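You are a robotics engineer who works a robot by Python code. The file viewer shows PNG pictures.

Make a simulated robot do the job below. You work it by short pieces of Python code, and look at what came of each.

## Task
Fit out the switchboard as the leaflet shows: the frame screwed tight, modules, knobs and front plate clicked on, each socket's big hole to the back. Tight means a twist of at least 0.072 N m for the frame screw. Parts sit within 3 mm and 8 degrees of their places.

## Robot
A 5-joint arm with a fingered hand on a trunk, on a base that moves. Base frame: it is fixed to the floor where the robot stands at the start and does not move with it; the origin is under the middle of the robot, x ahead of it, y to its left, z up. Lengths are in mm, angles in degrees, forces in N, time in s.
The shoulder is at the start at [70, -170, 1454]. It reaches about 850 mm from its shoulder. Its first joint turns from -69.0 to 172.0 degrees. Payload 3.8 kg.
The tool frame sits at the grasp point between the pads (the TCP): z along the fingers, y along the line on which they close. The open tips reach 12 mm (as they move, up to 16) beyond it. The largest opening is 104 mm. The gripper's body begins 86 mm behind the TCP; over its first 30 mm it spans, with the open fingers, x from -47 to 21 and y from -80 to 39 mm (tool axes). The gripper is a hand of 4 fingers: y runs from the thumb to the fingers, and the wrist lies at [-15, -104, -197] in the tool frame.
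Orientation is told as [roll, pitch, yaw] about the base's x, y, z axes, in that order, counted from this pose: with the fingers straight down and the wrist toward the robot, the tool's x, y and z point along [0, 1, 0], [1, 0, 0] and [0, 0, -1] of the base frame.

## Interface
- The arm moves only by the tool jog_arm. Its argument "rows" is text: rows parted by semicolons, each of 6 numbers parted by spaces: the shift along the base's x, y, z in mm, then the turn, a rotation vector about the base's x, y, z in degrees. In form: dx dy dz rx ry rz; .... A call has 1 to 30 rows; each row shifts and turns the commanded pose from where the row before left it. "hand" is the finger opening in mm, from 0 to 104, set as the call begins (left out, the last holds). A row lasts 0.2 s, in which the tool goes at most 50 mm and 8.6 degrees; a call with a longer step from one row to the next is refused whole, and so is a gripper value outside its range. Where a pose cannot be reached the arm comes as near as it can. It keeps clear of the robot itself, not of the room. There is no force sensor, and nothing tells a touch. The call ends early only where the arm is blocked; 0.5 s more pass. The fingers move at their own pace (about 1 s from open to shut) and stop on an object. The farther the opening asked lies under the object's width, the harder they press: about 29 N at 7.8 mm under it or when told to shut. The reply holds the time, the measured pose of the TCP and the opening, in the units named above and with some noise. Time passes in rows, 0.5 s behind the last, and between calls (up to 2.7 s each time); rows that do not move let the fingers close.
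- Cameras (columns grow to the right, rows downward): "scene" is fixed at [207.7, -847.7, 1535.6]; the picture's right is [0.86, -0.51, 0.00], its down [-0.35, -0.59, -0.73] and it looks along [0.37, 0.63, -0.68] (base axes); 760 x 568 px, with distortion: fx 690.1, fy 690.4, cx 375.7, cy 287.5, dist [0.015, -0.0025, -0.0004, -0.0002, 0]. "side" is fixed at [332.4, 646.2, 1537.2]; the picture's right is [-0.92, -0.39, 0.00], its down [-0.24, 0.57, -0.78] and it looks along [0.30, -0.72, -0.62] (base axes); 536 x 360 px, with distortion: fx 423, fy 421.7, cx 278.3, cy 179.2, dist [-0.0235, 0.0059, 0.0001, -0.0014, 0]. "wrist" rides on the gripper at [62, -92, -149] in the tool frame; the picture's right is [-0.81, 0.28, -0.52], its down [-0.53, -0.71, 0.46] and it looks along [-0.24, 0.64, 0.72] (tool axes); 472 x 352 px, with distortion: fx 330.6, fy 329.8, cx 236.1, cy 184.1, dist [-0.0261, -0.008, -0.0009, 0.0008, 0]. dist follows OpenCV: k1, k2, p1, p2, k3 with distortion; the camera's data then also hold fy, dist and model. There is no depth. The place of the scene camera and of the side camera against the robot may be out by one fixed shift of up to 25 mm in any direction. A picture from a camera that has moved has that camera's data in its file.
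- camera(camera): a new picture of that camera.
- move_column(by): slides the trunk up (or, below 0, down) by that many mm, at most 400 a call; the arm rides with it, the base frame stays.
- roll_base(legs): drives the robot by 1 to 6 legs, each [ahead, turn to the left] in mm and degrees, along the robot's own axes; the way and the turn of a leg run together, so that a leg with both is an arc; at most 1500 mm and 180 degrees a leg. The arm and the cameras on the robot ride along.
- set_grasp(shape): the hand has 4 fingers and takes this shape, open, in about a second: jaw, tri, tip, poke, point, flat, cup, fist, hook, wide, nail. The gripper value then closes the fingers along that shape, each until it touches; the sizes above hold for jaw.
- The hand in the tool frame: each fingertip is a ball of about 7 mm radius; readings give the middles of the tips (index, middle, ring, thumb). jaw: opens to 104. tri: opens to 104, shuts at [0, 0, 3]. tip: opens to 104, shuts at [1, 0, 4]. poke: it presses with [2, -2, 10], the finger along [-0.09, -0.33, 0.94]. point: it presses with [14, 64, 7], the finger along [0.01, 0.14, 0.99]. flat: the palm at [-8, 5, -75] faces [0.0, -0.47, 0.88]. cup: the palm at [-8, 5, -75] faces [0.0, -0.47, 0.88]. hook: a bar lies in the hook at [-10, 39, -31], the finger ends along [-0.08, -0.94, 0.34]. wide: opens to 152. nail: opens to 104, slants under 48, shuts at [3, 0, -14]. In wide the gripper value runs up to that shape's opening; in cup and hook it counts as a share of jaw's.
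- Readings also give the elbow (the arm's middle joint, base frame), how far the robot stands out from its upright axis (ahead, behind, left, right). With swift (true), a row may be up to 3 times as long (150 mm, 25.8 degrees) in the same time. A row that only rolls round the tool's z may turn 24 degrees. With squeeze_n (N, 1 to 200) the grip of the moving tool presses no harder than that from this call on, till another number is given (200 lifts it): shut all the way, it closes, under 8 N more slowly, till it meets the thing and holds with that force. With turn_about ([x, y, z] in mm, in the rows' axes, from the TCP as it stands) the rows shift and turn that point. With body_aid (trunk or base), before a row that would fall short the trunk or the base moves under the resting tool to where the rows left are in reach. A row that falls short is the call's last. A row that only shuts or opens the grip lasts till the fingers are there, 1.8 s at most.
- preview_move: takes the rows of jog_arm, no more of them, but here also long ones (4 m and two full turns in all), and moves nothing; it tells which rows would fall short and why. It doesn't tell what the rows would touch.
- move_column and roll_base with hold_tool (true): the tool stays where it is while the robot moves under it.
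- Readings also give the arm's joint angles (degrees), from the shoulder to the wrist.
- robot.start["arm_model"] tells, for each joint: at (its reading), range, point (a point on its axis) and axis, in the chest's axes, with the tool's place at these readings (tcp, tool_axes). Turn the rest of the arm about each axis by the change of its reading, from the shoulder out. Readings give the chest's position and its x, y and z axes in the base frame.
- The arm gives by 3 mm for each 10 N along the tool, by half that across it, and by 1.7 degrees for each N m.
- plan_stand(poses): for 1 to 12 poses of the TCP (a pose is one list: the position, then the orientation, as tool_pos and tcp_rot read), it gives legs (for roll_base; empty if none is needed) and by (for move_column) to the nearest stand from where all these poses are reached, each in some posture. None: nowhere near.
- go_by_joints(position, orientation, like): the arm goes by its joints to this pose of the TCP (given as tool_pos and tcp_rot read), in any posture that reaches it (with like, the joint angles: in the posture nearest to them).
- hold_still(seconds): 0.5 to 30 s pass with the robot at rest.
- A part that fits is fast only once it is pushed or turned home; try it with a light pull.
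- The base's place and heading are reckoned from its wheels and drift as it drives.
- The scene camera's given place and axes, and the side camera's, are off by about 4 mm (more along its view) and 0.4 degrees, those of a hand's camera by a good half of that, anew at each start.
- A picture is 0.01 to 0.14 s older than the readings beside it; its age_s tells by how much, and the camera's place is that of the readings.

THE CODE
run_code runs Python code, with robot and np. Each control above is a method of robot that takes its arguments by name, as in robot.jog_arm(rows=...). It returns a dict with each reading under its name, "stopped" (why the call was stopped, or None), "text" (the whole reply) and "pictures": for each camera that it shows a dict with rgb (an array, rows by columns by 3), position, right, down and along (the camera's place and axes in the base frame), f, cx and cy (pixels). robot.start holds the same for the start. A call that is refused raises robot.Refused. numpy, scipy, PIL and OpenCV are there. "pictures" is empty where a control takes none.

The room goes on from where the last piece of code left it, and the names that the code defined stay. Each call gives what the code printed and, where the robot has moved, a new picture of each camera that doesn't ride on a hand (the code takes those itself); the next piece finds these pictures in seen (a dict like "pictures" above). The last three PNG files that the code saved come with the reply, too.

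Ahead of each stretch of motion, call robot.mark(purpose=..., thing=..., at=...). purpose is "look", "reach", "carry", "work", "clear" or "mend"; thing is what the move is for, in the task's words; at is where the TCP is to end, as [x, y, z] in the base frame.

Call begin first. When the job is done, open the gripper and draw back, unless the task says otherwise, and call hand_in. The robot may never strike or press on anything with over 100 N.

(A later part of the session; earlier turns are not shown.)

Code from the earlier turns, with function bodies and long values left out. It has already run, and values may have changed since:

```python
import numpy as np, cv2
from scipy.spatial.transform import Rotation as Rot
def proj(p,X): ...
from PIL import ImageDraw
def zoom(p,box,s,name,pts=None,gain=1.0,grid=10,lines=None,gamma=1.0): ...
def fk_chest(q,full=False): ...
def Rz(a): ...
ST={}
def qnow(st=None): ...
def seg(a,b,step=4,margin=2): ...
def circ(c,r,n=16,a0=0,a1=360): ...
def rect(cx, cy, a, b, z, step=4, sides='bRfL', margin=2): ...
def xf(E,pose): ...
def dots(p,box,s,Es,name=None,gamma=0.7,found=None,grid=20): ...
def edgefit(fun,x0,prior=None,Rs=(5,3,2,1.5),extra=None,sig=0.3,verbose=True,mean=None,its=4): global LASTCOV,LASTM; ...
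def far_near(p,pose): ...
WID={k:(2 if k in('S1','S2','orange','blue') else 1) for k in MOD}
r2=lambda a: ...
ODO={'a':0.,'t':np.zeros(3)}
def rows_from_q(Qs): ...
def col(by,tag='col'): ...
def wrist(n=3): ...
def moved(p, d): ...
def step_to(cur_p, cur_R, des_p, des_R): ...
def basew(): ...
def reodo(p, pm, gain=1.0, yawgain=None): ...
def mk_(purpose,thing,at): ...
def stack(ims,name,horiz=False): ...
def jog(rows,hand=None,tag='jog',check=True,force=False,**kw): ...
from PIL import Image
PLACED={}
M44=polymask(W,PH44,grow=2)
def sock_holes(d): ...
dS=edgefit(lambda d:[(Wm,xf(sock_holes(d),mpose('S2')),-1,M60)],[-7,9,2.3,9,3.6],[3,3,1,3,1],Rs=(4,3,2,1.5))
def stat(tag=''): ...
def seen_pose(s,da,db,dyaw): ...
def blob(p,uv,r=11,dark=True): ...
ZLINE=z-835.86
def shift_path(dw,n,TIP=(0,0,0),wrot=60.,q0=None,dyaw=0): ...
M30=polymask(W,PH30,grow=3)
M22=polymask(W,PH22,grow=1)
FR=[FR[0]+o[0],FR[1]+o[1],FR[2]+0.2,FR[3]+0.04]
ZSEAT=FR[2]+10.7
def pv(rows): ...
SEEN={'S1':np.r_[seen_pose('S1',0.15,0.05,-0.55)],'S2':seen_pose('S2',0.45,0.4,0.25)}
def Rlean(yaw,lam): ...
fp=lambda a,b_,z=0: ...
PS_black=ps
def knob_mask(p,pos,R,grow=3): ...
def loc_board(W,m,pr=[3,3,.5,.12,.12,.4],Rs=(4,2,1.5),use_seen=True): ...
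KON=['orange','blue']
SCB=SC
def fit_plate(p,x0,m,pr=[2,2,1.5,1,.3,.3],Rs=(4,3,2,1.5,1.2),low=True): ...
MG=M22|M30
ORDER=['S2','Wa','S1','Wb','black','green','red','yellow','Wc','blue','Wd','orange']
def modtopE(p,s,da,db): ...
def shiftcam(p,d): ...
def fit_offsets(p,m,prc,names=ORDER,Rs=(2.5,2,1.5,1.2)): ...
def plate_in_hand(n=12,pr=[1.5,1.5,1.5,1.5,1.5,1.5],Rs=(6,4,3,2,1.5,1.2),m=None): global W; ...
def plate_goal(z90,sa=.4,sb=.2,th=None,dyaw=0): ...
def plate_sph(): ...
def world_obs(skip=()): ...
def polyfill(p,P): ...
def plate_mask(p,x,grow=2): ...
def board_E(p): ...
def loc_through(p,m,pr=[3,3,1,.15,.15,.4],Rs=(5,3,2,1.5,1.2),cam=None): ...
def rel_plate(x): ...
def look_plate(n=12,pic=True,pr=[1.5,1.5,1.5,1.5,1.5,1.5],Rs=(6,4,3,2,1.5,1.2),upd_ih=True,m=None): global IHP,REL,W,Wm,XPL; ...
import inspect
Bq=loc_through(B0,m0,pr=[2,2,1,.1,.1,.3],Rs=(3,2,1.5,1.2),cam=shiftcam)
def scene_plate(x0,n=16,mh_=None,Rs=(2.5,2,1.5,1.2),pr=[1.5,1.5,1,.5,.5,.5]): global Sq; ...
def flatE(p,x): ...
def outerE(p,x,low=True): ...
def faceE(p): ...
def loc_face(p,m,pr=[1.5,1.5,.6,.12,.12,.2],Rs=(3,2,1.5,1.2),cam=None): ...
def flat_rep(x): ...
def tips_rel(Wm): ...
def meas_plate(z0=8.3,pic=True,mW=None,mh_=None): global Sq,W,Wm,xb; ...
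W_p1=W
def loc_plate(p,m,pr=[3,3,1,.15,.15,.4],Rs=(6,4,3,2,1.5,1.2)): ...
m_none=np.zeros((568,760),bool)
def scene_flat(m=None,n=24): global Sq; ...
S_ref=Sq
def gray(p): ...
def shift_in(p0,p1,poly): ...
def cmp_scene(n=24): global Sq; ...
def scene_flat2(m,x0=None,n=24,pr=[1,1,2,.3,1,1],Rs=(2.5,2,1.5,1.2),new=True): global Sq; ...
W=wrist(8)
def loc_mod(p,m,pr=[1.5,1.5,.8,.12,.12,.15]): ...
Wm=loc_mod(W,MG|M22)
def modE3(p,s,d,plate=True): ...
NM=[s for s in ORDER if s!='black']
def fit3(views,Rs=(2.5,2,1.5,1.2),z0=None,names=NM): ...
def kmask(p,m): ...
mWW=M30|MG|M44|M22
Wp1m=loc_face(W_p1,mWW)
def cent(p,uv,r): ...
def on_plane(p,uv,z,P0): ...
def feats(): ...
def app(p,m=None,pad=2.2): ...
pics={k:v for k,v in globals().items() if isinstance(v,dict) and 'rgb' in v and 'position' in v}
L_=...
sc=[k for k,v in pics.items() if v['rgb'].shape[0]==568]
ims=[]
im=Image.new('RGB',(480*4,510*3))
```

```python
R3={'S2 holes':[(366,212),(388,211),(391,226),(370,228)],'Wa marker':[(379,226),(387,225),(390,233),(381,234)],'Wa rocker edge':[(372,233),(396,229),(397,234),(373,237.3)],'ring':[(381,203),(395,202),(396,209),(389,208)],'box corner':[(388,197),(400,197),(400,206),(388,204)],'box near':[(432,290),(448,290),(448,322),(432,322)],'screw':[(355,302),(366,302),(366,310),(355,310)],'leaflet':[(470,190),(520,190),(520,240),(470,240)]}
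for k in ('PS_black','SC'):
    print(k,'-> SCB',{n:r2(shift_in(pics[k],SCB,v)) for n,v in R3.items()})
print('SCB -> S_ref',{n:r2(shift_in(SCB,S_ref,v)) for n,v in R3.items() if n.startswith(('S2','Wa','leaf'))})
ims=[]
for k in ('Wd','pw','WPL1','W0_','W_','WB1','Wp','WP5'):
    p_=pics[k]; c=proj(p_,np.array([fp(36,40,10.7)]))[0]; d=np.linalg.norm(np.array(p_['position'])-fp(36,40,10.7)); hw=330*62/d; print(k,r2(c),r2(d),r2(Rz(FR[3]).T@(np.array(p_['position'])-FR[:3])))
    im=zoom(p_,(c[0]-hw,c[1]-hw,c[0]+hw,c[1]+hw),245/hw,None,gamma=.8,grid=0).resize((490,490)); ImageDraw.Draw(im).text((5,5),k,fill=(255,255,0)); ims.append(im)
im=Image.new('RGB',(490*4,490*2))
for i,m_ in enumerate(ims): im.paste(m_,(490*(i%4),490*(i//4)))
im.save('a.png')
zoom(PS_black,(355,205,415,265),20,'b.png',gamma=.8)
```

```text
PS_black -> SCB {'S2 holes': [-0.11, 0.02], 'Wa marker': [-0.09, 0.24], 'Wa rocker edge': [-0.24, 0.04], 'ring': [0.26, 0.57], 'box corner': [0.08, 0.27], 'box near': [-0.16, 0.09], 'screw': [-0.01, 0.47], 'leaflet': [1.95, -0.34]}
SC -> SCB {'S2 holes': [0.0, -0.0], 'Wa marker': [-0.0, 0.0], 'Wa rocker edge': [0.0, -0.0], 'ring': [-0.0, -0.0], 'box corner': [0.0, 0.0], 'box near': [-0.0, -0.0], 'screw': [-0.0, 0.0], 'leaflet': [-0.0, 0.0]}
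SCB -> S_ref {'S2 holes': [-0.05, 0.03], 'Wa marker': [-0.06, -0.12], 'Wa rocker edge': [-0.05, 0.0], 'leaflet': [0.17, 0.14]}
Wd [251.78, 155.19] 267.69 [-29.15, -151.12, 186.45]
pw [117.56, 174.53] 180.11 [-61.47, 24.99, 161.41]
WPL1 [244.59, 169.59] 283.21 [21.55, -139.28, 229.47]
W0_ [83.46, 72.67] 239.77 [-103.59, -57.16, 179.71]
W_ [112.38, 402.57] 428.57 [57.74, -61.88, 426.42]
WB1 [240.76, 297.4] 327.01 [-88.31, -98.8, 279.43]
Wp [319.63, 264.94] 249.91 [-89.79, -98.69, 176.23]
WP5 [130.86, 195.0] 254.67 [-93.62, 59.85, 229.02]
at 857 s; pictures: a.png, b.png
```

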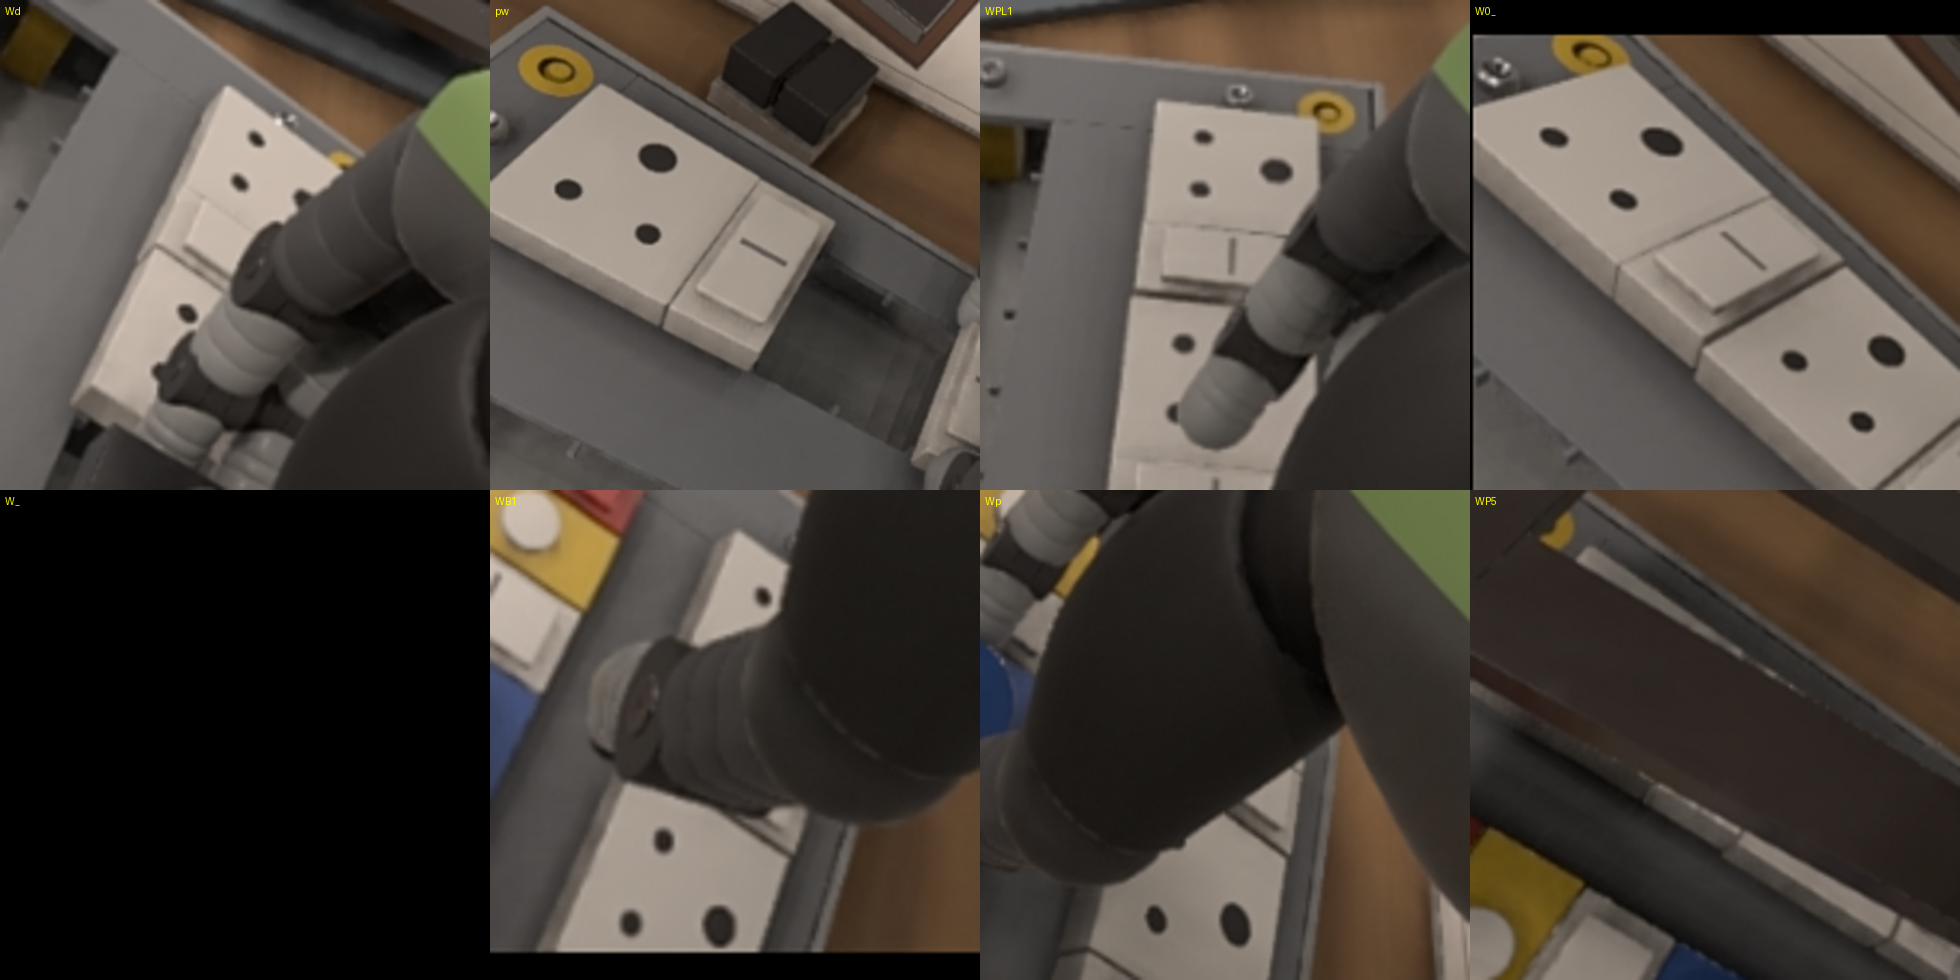

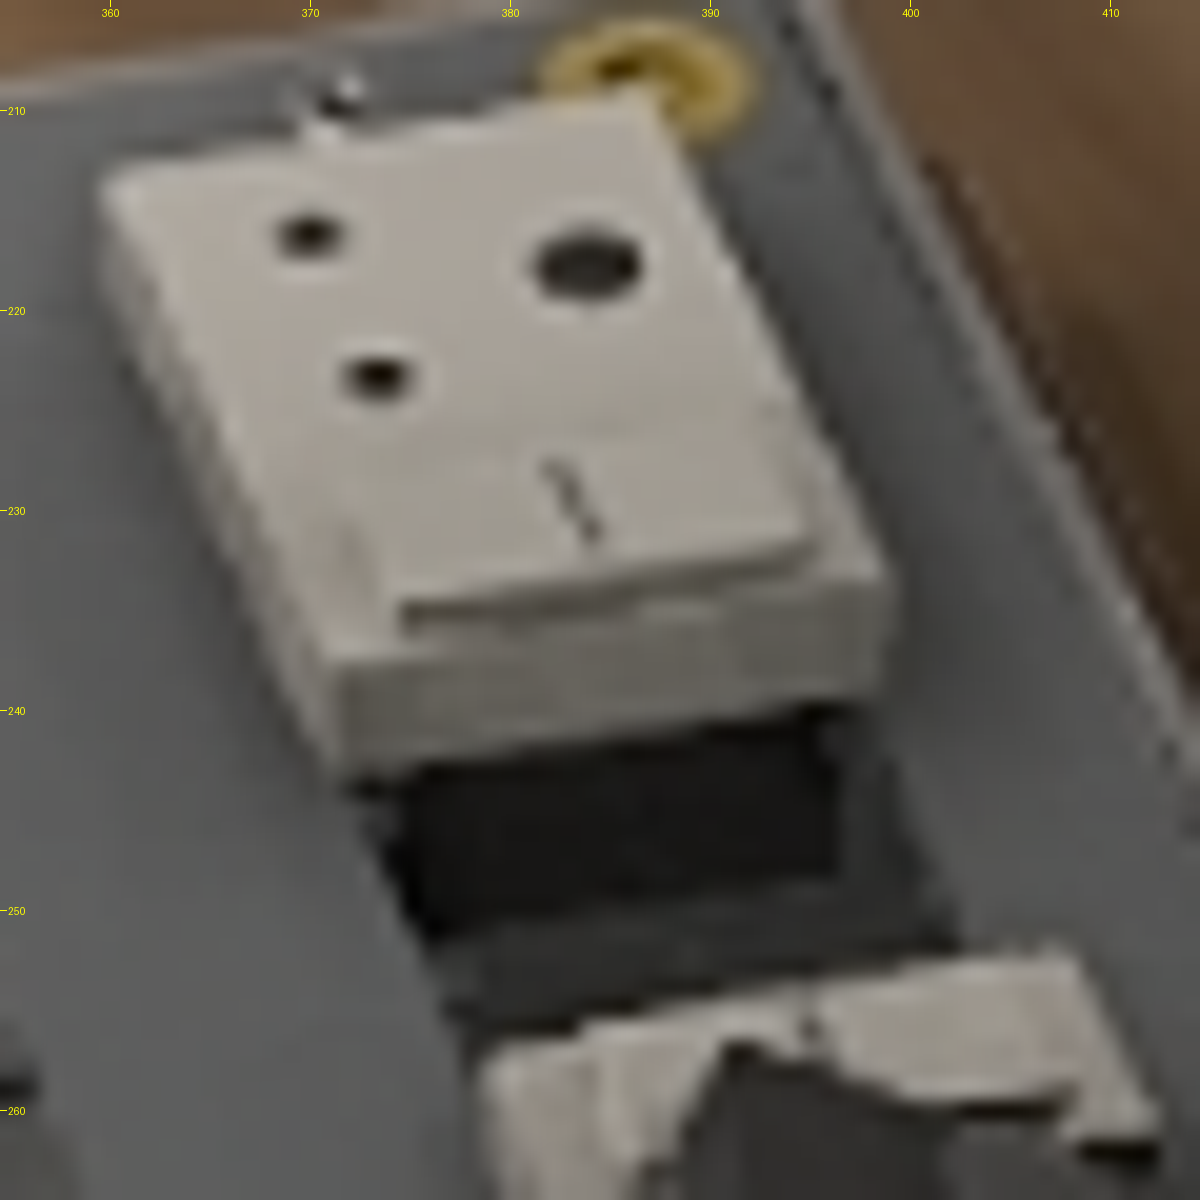

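```python
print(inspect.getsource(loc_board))
def show_app(p,name,skip=()):
    o=app(p,None); print(name,'cam',r2(Rz(FR[3]).T@(np.array(p['position'])-FR[:3])))
    for n,v in o.items():
        if n not in skip: print('  ',n,r2(v[0]),'per mm up',r2(v[1]))
    return o
ims=[]; APP={}
for k in ('WPL1','W0_','pw','Wd'):
    p_=pics[k]; o=show_app(p_,k); APP[k]=o
    c=proj(p_,np.array([fp(36,20,10.7)]))[0]; d=np.linalg.norm(np.array(p_['position'])-fp(36,20,10.7)); hw=330*75/d
    im=zoom(p_,(c[0]-hw,c[1]-hw,c[0]+hw,c[1]+hw),480/hw,None,gamma=.8,grid=20,pts=[v[2] for v in o.values()]).resize((960,960)); ImageDraw.Draw(im).text((5,25),k,fill=(255,255,0)); ims.append(im)
im=Image.new('RGB',(1920,1920))
for i,m_ in enumerate(ims): im.paste(m_,(960*(i%2),960*(i//2)))
im.save('a.png')
```

```text
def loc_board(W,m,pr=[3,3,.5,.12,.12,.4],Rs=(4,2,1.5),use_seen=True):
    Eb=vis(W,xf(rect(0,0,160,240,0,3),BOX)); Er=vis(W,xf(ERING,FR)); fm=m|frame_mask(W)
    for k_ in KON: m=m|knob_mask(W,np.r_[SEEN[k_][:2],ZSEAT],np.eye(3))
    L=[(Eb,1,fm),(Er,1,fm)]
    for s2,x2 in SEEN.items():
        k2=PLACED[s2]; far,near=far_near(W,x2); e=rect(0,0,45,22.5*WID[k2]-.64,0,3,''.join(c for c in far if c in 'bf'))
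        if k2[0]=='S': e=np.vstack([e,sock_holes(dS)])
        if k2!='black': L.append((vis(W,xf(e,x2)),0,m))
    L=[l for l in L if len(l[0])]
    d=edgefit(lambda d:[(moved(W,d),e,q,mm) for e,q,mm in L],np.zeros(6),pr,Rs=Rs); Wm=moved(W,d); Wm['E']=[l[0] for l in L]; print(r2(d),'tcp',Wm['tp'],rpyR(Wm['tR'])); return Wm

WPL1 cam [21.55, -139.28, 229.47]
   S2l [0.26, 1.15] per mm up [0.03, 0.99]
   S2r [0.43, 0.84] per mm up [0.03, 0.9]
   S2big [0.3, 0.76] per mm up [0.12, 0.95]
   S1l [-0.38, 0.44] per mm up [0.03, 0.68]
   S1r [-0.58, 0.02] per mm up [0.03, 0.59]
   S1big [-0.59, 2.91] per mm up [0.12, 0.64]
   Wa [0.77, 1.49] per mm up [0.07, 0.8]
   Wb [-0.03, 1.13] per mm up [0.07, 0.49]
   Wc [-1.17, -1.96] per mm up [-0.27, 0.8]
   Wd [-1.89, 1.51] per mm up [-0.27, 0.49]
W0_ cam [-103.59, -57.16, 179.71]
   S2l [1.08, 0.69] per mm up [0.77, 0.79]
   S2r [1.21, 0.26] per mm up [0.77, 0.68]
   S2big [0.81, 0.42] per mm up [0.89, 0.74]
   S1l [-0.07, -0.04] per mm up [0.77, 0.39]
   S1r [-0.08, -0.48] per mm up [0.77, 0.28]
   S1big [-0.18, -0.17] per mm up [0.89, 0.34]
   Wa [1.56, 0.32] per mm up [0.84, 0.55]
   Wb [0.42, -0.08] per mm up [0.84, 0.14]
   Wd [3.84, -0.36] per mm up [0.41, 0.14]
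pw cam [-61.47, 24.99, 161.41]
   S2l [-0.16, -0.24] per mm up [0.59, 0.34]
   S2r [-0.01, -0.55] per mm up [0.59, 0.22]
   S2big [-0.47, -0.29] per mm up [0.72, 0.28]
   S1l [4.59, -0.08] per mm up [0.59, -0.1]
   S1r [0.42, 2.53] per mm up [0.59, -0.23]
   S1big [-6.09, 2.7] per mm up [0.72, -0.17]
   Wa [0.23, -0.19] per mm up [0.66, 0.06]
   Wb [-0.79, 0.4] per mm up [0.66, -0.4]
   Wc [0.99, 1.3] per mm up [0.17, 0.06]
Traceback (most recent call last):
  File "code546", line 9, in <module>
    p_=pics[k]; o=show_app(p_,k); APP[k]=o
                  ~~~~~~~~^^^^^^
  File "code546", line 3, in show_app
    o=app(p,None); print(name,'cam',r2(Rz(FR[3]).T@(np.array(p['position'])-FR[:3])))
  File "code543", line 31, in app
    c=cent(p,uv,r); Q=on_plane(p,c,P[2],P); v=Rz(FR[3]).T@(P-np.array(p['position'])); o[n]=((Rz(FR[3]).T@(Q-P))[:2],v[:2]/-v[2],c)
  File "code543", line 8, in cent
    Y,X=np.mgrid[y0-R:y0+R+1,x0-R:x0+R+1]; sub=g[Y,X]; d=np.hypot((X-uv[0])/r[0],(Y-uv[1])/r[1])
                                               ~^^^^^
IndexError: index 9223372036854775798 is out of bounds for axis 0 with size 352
at 857 s; pictures: none, as the robot has not moved
```

```python
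reodo(W,Wm,.7,.2)
Rq=Rlean(-14.7,-6)
tipI=np.array([8.3,2.5,3.8])
def tcp_for_index(a,b,z,R=Rq): return fp(a,b,z)-R@tipI
pW=tcp_for_index(36.3,33.75,14.6+8)
robot.mark(**mk_('mend','white switch beside the left socket (stands high; press it home)',pW))
col(14); stat('up')
W=wrist(12); Wm=loc_face(W,mWW); tips_rel(Wm); W_bef=Wm; o_bef=show_app(Wm,'before',skip=('Wb','S1r','S1big'))
xa,xb_,dz,e=step_to(Wm['tp'],Wm['tR'],pW+[0,0,9],Rq); print(r2(xa),r2(xb_),r2(dz),e)
Q=np.array([qnow()+(xb_-xa)*s for s in np.linspace(0,1,4)]); rows=rows_from_q(Q); print(r2(rows),pv(rows))
P=Wm['tp']+np.cumsum(rows[:,:3],0)@Rz(ODO['a']).T; print(r2((P-FR[:3])@Rz(FR[3])))
```

```text
up t 857.7 z 886.3 rot [-4.5, -1.2, -14.4] gap 0.7 tips [9.6, 8.4, 4.1] [-7.8, 6.3, 3.1] [-0.5, -7.8, 2.5] trunk 65.0
fit [(158, 142)]
loc [-0.25, 0.14, -0.15, -0.02, -0.17, -0.04] sd [0.05, 0.04, 0.08, 0.08, 0.05, 0.04]
tcp [0.64, -5.44, 32.5]
index [9.6, 8.4, 4.1] [9.15, 3.81, 27.86]
middle [-7.8, 6.3, 3.1] [6.99, -13.46, 30.17]
thumb [-0.5, -7.8, 2.5] [-7.11, -6.13, 29.87]
before cam [-96.07, 68.2, 174.39]
   S2l [1.09, 0.12] per mm up [0.75, 0.05]
   S2r [1.19, -0.23] per mm up [0.75, -0.06]
   S2big [0.91, 0.13] per mm up [0.88, -0.0]
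   S1l [0.1, 0.13] per mm up [0.75, -0.36]
   Wa [1.63, -0.61] per mm up [0.82, -0.21]
   Wc [-0.15, 0.02] per mm up [0.37, -0.21]
   Wd [0.05, -0.05] per mm up [0.37, -0.64]
[-45.19, 46.22, 113.71, -82.93, 118.08] [-32.58, 40.16, 95.6, -74.57, 106.61] 58.58 0.00011422239723791465
[[15.44, 7.11, -18.39, -0.39, 0.29, -0.06], [13.08, 7.38, -18.27, -0.38, 0.6, 0.02], [10.49, 7.91, -18.22, -0.35, 0.89, 0.14]] every row is in reach
[[13.83, 5.29, 14.11], [24.66, 15.69, -4.16], [32.85, 25.97, -22.38]]
at 858 s; pictures: scene, side
```

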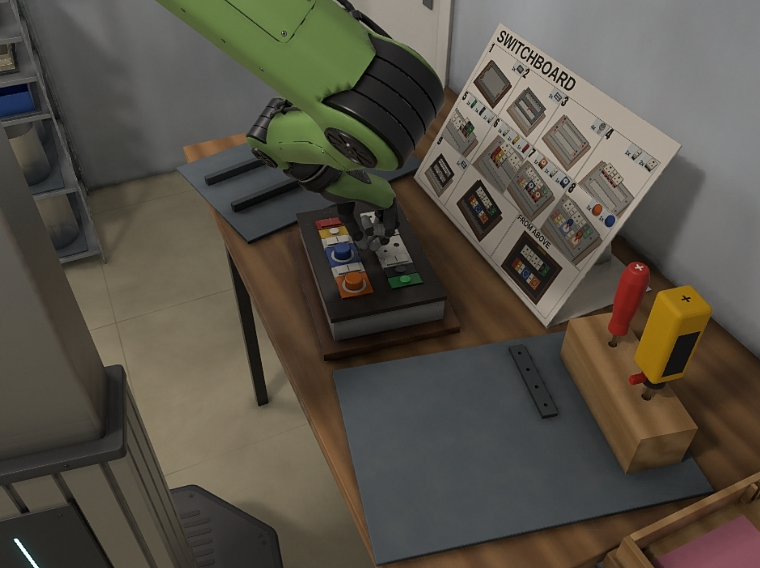

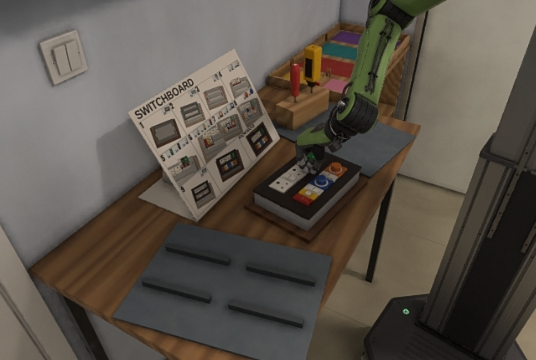

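```python
Rf=Rz(FR[3])
def path_report(Q,tips):
    p0,R0=fk_chest(Q[0]); Rb=Rz(basew()[2])
    for q in Q[1:]:
        p_,R_=fk_chest(q); tp=Wm['tp']+Rb@(p_-p0); tR=Rb@R_@R0.T@Rb.T@Wm['tR']
        print('tcp',r2(Rf.T@(tp-FR[:3])),'lean a,b,yaw',r2(np.degrees(Rot.from_matrix(Rf.T@tR@Rlean(0,0).T).as_rotvec())),[r2(Rf.T@(tp+tR@np.array(t)-FR[:3])) for t in tips])
TIPS0=[np.array([8.3,2.5,3.8]),np.array([-8.6,1.7,3.5]),np.array([0.1,-3.8,2.0])]
cur=Wm['tp']+Wm['tR']@TIPS0[0]
for zt in (30,):
    Q=shift_path(fp(36.3,33.75,zt)-cur,3,TIP=TIPS0[0]); path_report(Q,TIPS0)
    Q2=shift_path(fp(36.3,67.5,zt)-cur,3,TIP=TIPS0[0]); path_report(Q2,TIPS0)
```

```text
end q [-39.4  47.3 107.8 -81.7 115. ] turn [-0.16, -3.06, 0.56] miss 0.0
tcp [11.61, 4.94, 33.04] lean a,b,yaw [-4.21, -2.4, 0.09] [[14.26, 12.94, 28.75], [13.45, -3.89, 30.26], [7.89, 4.88, 30.88]]
tcp [22.58, 15.32, 33.59] lean a,b,yaw [-4.0, -3.4, 0.24] [[25.28, 23.35, 29.38], [24.5, 6.5, 30.81], [18.9, 15.25, 31.37]]
tcp [33.55, 25.7, 34.15] lean a,b,yaw [-3.85, -4.36, 0.35] [[36.3, 33.75, 30.0], [35.54, 16.9, 31.37], [29.91, 25.63, 31.86]]
end q [-31.9  44.6 105.  -84.4 109. ] turn [-0.44, -2.79, 0.33] miss 0.0
tcp [11.6, 16.19, 33.04] lean a,b,yaw [-4.23, -2.48, 0.08] [[14.26, 24.19, 28.75], [13.45, 7.36, 30.26], [7.89, 16.13, 30.88]]
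tcp [22.56, 37.83, 33.61] lean a,b,yaw [-4.15, -3.43, 0.15] [[25.28, 45.85, 29.38], [24.47, 29.01, 30.85], [18.89, 37.77, 31.38]]
tcp [33.53, 59.49, 34.2] lean a,b,yaw [-4.19, -4.17, 0.13] [[36.3, 67.5, 30.0], [35.47, 50.66, 31.47], [29.88, 59.42, 31.93]]
at 858 s; pictures: none, as the robot has not moved
```

```python
Q=shift_path(fp(36.3,33.75,29)-cur,3,TIP=TIPS0[0])
jog(list(rows_from_q(Q))+[np.zeros(6)],hand=0,squeeze_n=14); stat('over')
W=wrist(12); Wm=loc_face(W,mWW); tips_rel(Wm); W_b2=Wm
dots(Wm,(40,120,330,352),5,Wm['E'],'a.png',gamma=.55)
```

```text
end q [-39.3  47.1 107.6 -81.6 114.8] turn [-0.16, -2.97, 0.54] miss 0.0
over t 858.8 z 885.9 rot [-3.8, -3.9, -13.8] gap 0.7 tips [9.3, 7.0, 3.5] [-7.8, 6.3, 3.1] [-0.5, -7.8, 2.5] trunk 65.0
fit [(107, 89)]
loc [-1.23, 0.34, 1.45, -0.07, -0.01, -0.08] sd [0.06, 0.07, 0.16, 0.08, 0.09, 0.06]
tcp [32.67, 26.84, 34.01]
index [9.3, 7.0, 3.5] [39.85, 35.95, 30.39]
middle [-7.8, 6.3, 3.1] [39.2, 18.91, 31.89]
thumb [-0.5, -7.8, 2.5] [25.06, 26.1, 31.03]
at 859 s; pictures: scene, side, a.png
```

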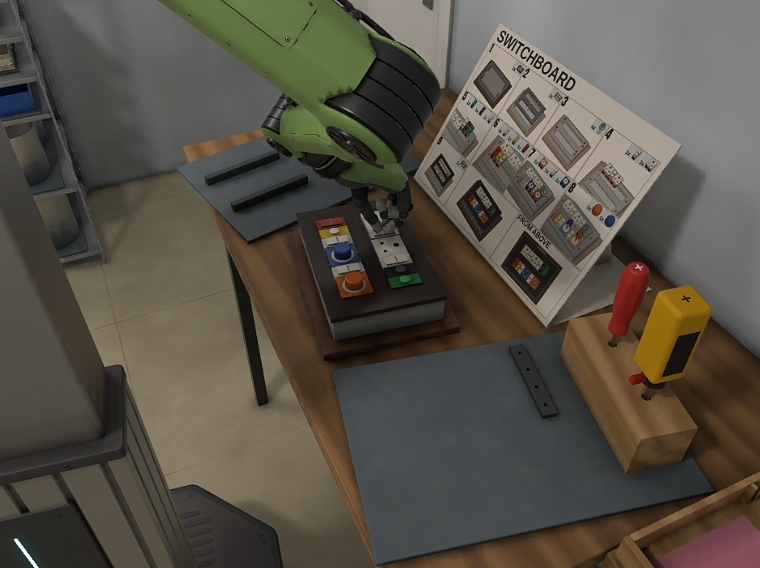

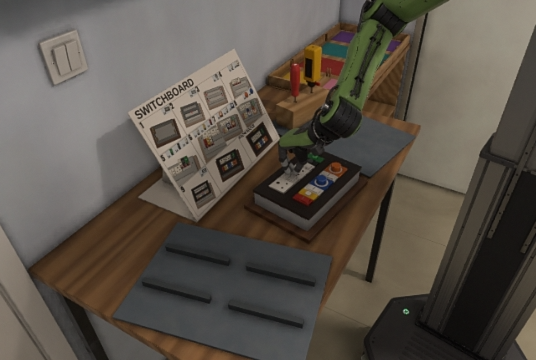

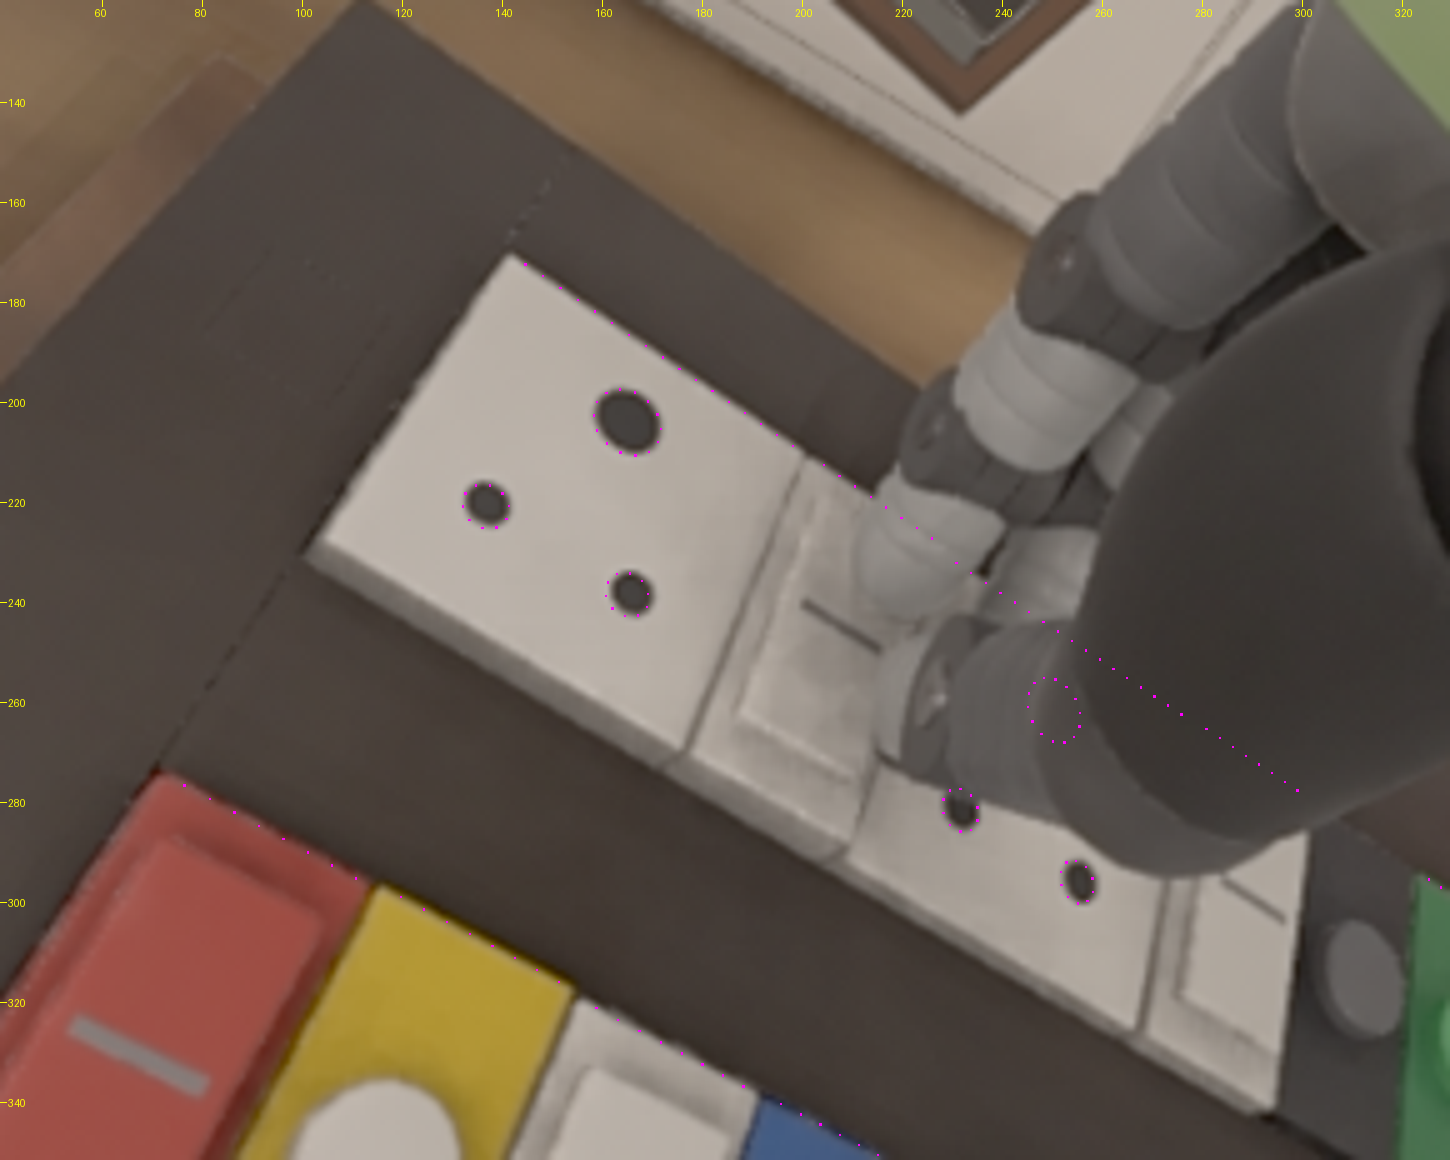

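```python
def front_edges(p):
    o={}
    for s,(b0,b1) in dict(S2l=(70,86),S2r=(49,65),Wa=(26,42),S1l=(3,18),S1r=(-18,-3),Wb=(-42,-26)).items():
        E=xf(seg((13.5+.5,b0,10.7),(13.5+.5,b1,10.7),1.),FR); uv=proj(p,E[:,:3])
        if uv[:,1].max()>346 or uv[:,0].min()<5: continue
        t=proj(p,E[:,:3]+Rf@[1,0,0])-uv; ss=np.arange(-2.6,2.61,.05); g=np.asarray(p['rgb'],np.float32).mean(2)
        G=(uv[:,None]+ss[None,:,None]*t[:,None]).astype(np.float32); prof=cv2.remap(g,G[...,0],G[...,1],cv2.INTER_CUBIC).mean(0)
        gr=np.convolve(np.gradient(prof),np.hanning(9),'same'); i=gr[5:-5].argmax()+5; w=np.clip(gr[max(0,i-12):i+13]-.5*gr[i],0,None)
        o[s]=round(float((w*ss[max(0,i-12):i+13]).sum()/w.sum()+.5),2)
    return o
print(front_edges(W))
z1=W['tp'][2]; col(-13); stat('press')
W=wrist(12); W_wa=W; tips_rel(W); print('compression',r2(13-(z1-W['tp'][2]))); print(front_edges(W))
stack([zoom(p,(140,200,320,352),5.5,None,gamma=.7,grid=20) for p in (W_b2,W)],'a.png',True)
```

```text
{'S2l': 1.6, 'S2r': 1.75, 'Wa': 2.19, 'S1l': 0.55, 'S1r': 0.64, 'Wb': 0.89}
press t 859.7 z 880.5 rot [-3.5, -4.1, -13.9] gap 0.6 tips [9.2, 9.3, 4.2] [-7.8, 6.3, 3.1] [-0.7, -5.7, 2.3] trunk 78.0
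tcp [30.85, 27.28, 26.5]
index [9.2, 9.3, 4.2] [40.38, 36.29, 22.4]
middle [-7.8, 6.3, 3.1] [37.39, 19.36, 24.33]
thumb [-0.7, -5.7, 2.3] [25.33, 26.38, 23.85]
compression 6.93
{'S2l': 1.67, 'S2r': 1.82, 'Wa': 0.49, 'S1l': 0.57, 'S1r': 0.64, 'Wb': 0.95}
at 860 s; pictures: scene, side, a.png
```

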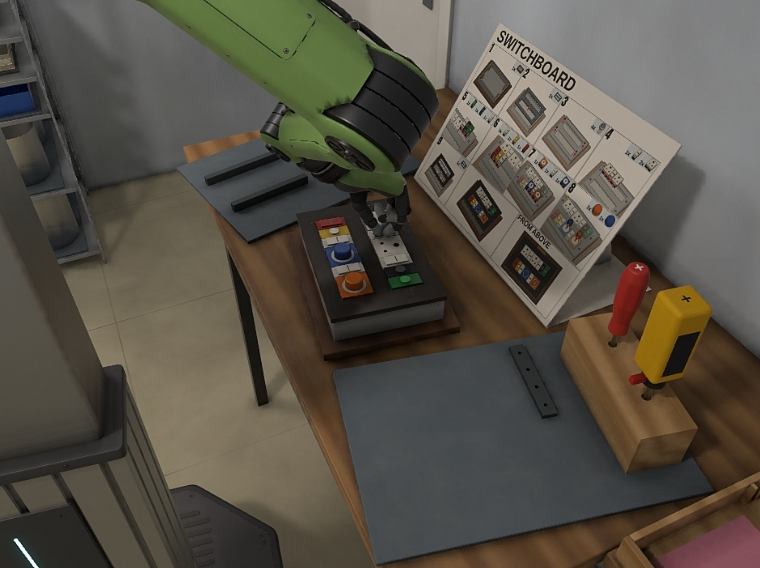

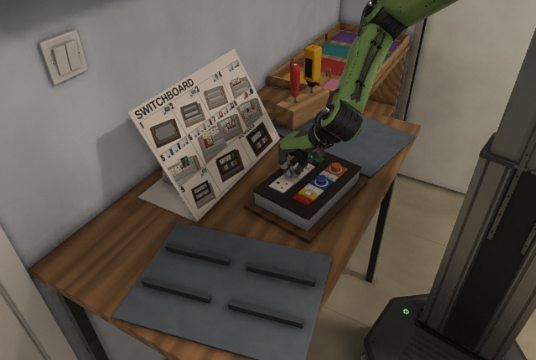

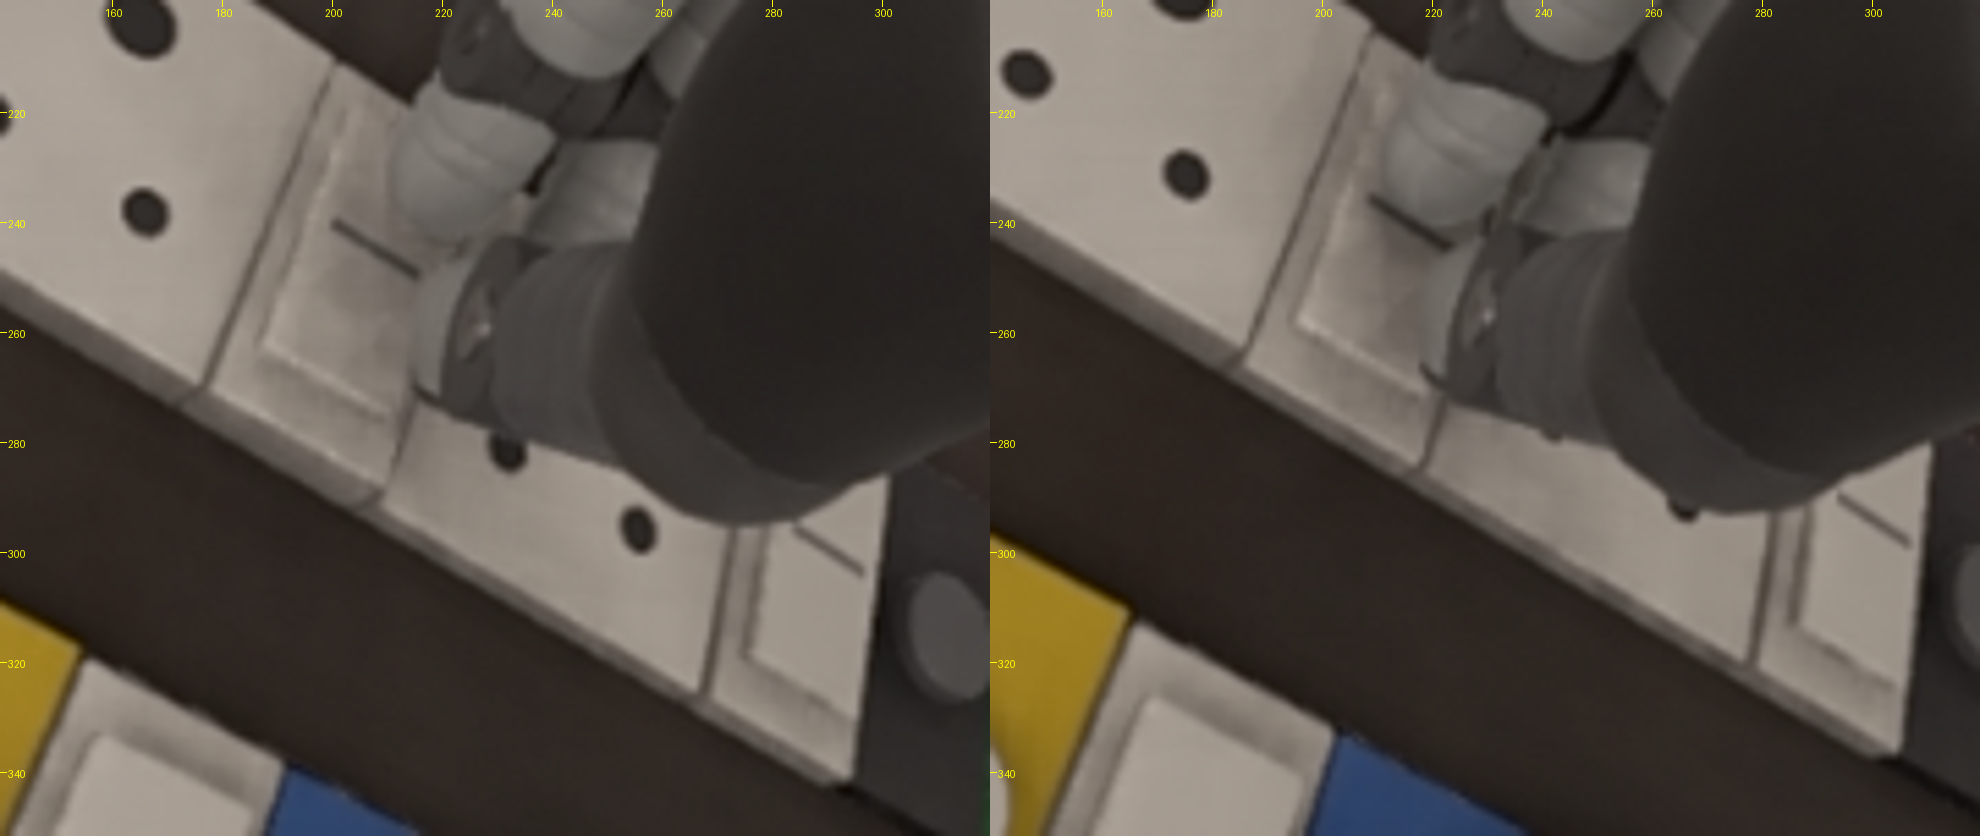

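```python
robot.mark(**mk_('mend','left socket (stands high; press it home)',fp(30,62,23)))
col(12.5); W=wrist(8); print(front_edges(W)); 
tI=np.array(ST['fingertips'][0]); cur=W['tp']+W['tR']@tI
Q=shift_path(fp(38,71,26.5)-cur,2,TIP=tI); Wm=W; path_report(Q,[np.array(t) for i,t in enumerate(ST['fingertips']) if i!=2])
jog(list(rows_from_q(Q))+[np.zeros(6)]); stat('over')
W=wrist(12); W_b3=W; tips_rel(W); print(front_edges(W))
zoom(W,(120,170,340,352),6,'a.png',gamma=.7,grid=20)
```

```text
{'S2l': 1.36, 'S2r': 1.57, 'Wa': 0.39, 'S1l': 0.39, 'S1r': 0.51, 'Wb': 0.81}
end q [-31.4  43.9 104.4 -83.4 108.3] turn [0.09, 0.6, -0.06] miss 0.0
tcp [32.02, 44.18, 31.75] lean a,b,yaw [-3.89, -3.58, 0.44] [[38.9, 53.07, 27.67], [38.55, 36.25, 29.59], [24.03, 44.59, 28.11]]
tcp [31.14, 62.12, 30.64] lean a,b,yaw [-3.92, -3.21, 0.43] [[38.0, 71.0, 26.5], [37.65, 54.19, 28.43], [23.13, 62.53, 27.04]]
over t 861.7 z 884.7 rot [-3.7, -3.2, -13.9] gap 0.0 tips [9.1, 6.7, 3.9] [-7.8, 6.3, 3.1] [0.6, -7.7, 2.8] trunk 65.0
tcp [31.71, 63.49, 30.89]
index [9.1, 6.7, 3.9] [38.55, 72.39, 26.79]
middle [-7.8, 6.3, 3.1] [38.22, 55.57, 28.65]
thumb [0.6, -7.7, 2.8] [24.17, 63.83, 27.64]
{'S2l': 1.67, 'S2r': 1.86, 'Wa': 0.79, 'S1l': 0.81, 'S1r': 0.85}
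at 862 s; pictures: scene, side, a.png
```

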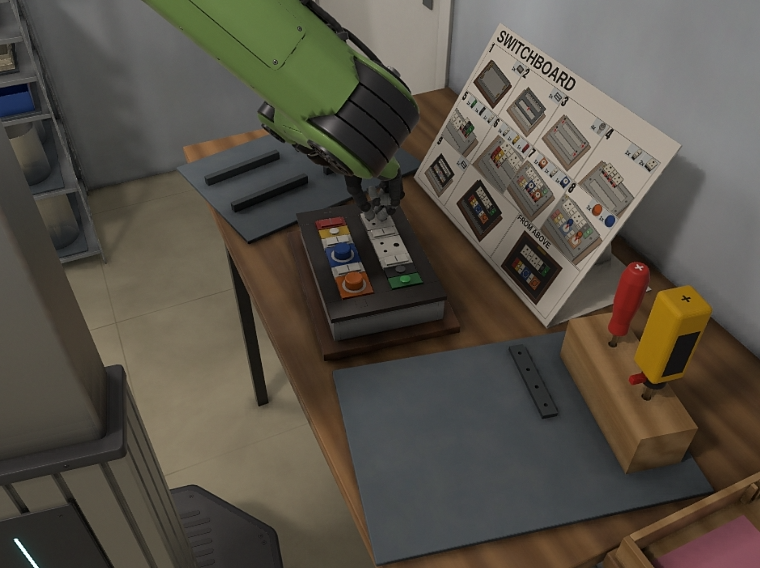

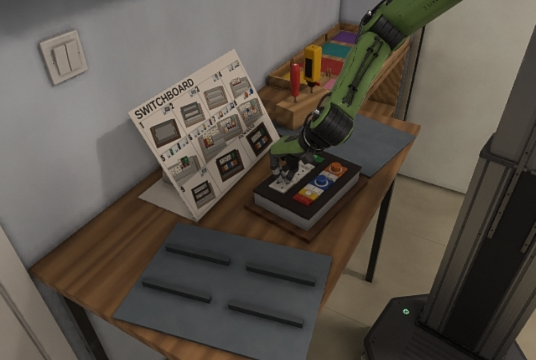

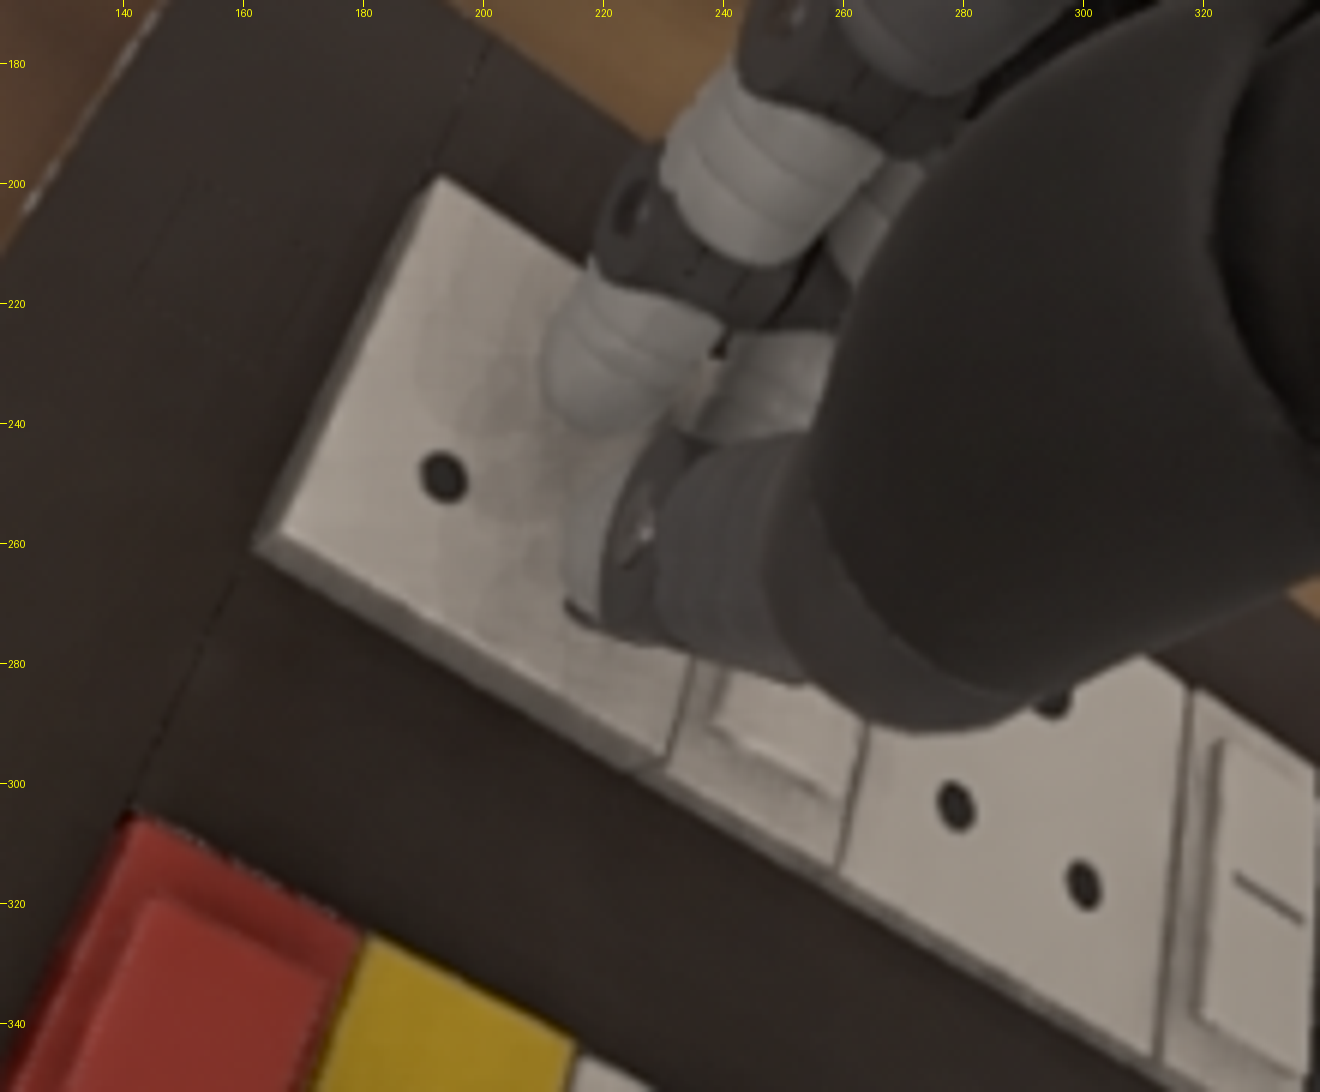

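```python
z1=W['tp'][2]; col(-14.8); stat('press')
W=wrist(12); W_s2=W; tips_rel(W); print('compression',r2(14.8-(z1-W['tp'][2]))); print(front_edges(W))
stack([zoom(p,(150,185,330,352),5.5,None,gamma=.7,grid=20) for p in (W_b3,W)],'a.png',True)
```

```text
press t 862.6 z 878.0 rot [-3.2, -3.5, -13.8] gap 0.1 tips [9.1, 8.2, 3.9] [-7.8, 6.3, 3.1] [-1.6, -6.1, 1.4] trunk 80.0
tcp [28.88, 64.45, 24.11]
index [9.1, 8.2, 3.9] [37.23, 73.41, 20.2]
middle [-7.8, 6.3, 3.1] [35.41, 56.56, 21.83]
thumb [-1.6, -6.1, 1.4] [22.89, 62.71, 22.44]
compression 8.01
{'S2l': 1.28, 'S2r': -0.96, 'Wa': 1.33, 'S1l': 1.36, 'S1r': 1.43}
at 863 s; pictures: scene, side, a.png
```

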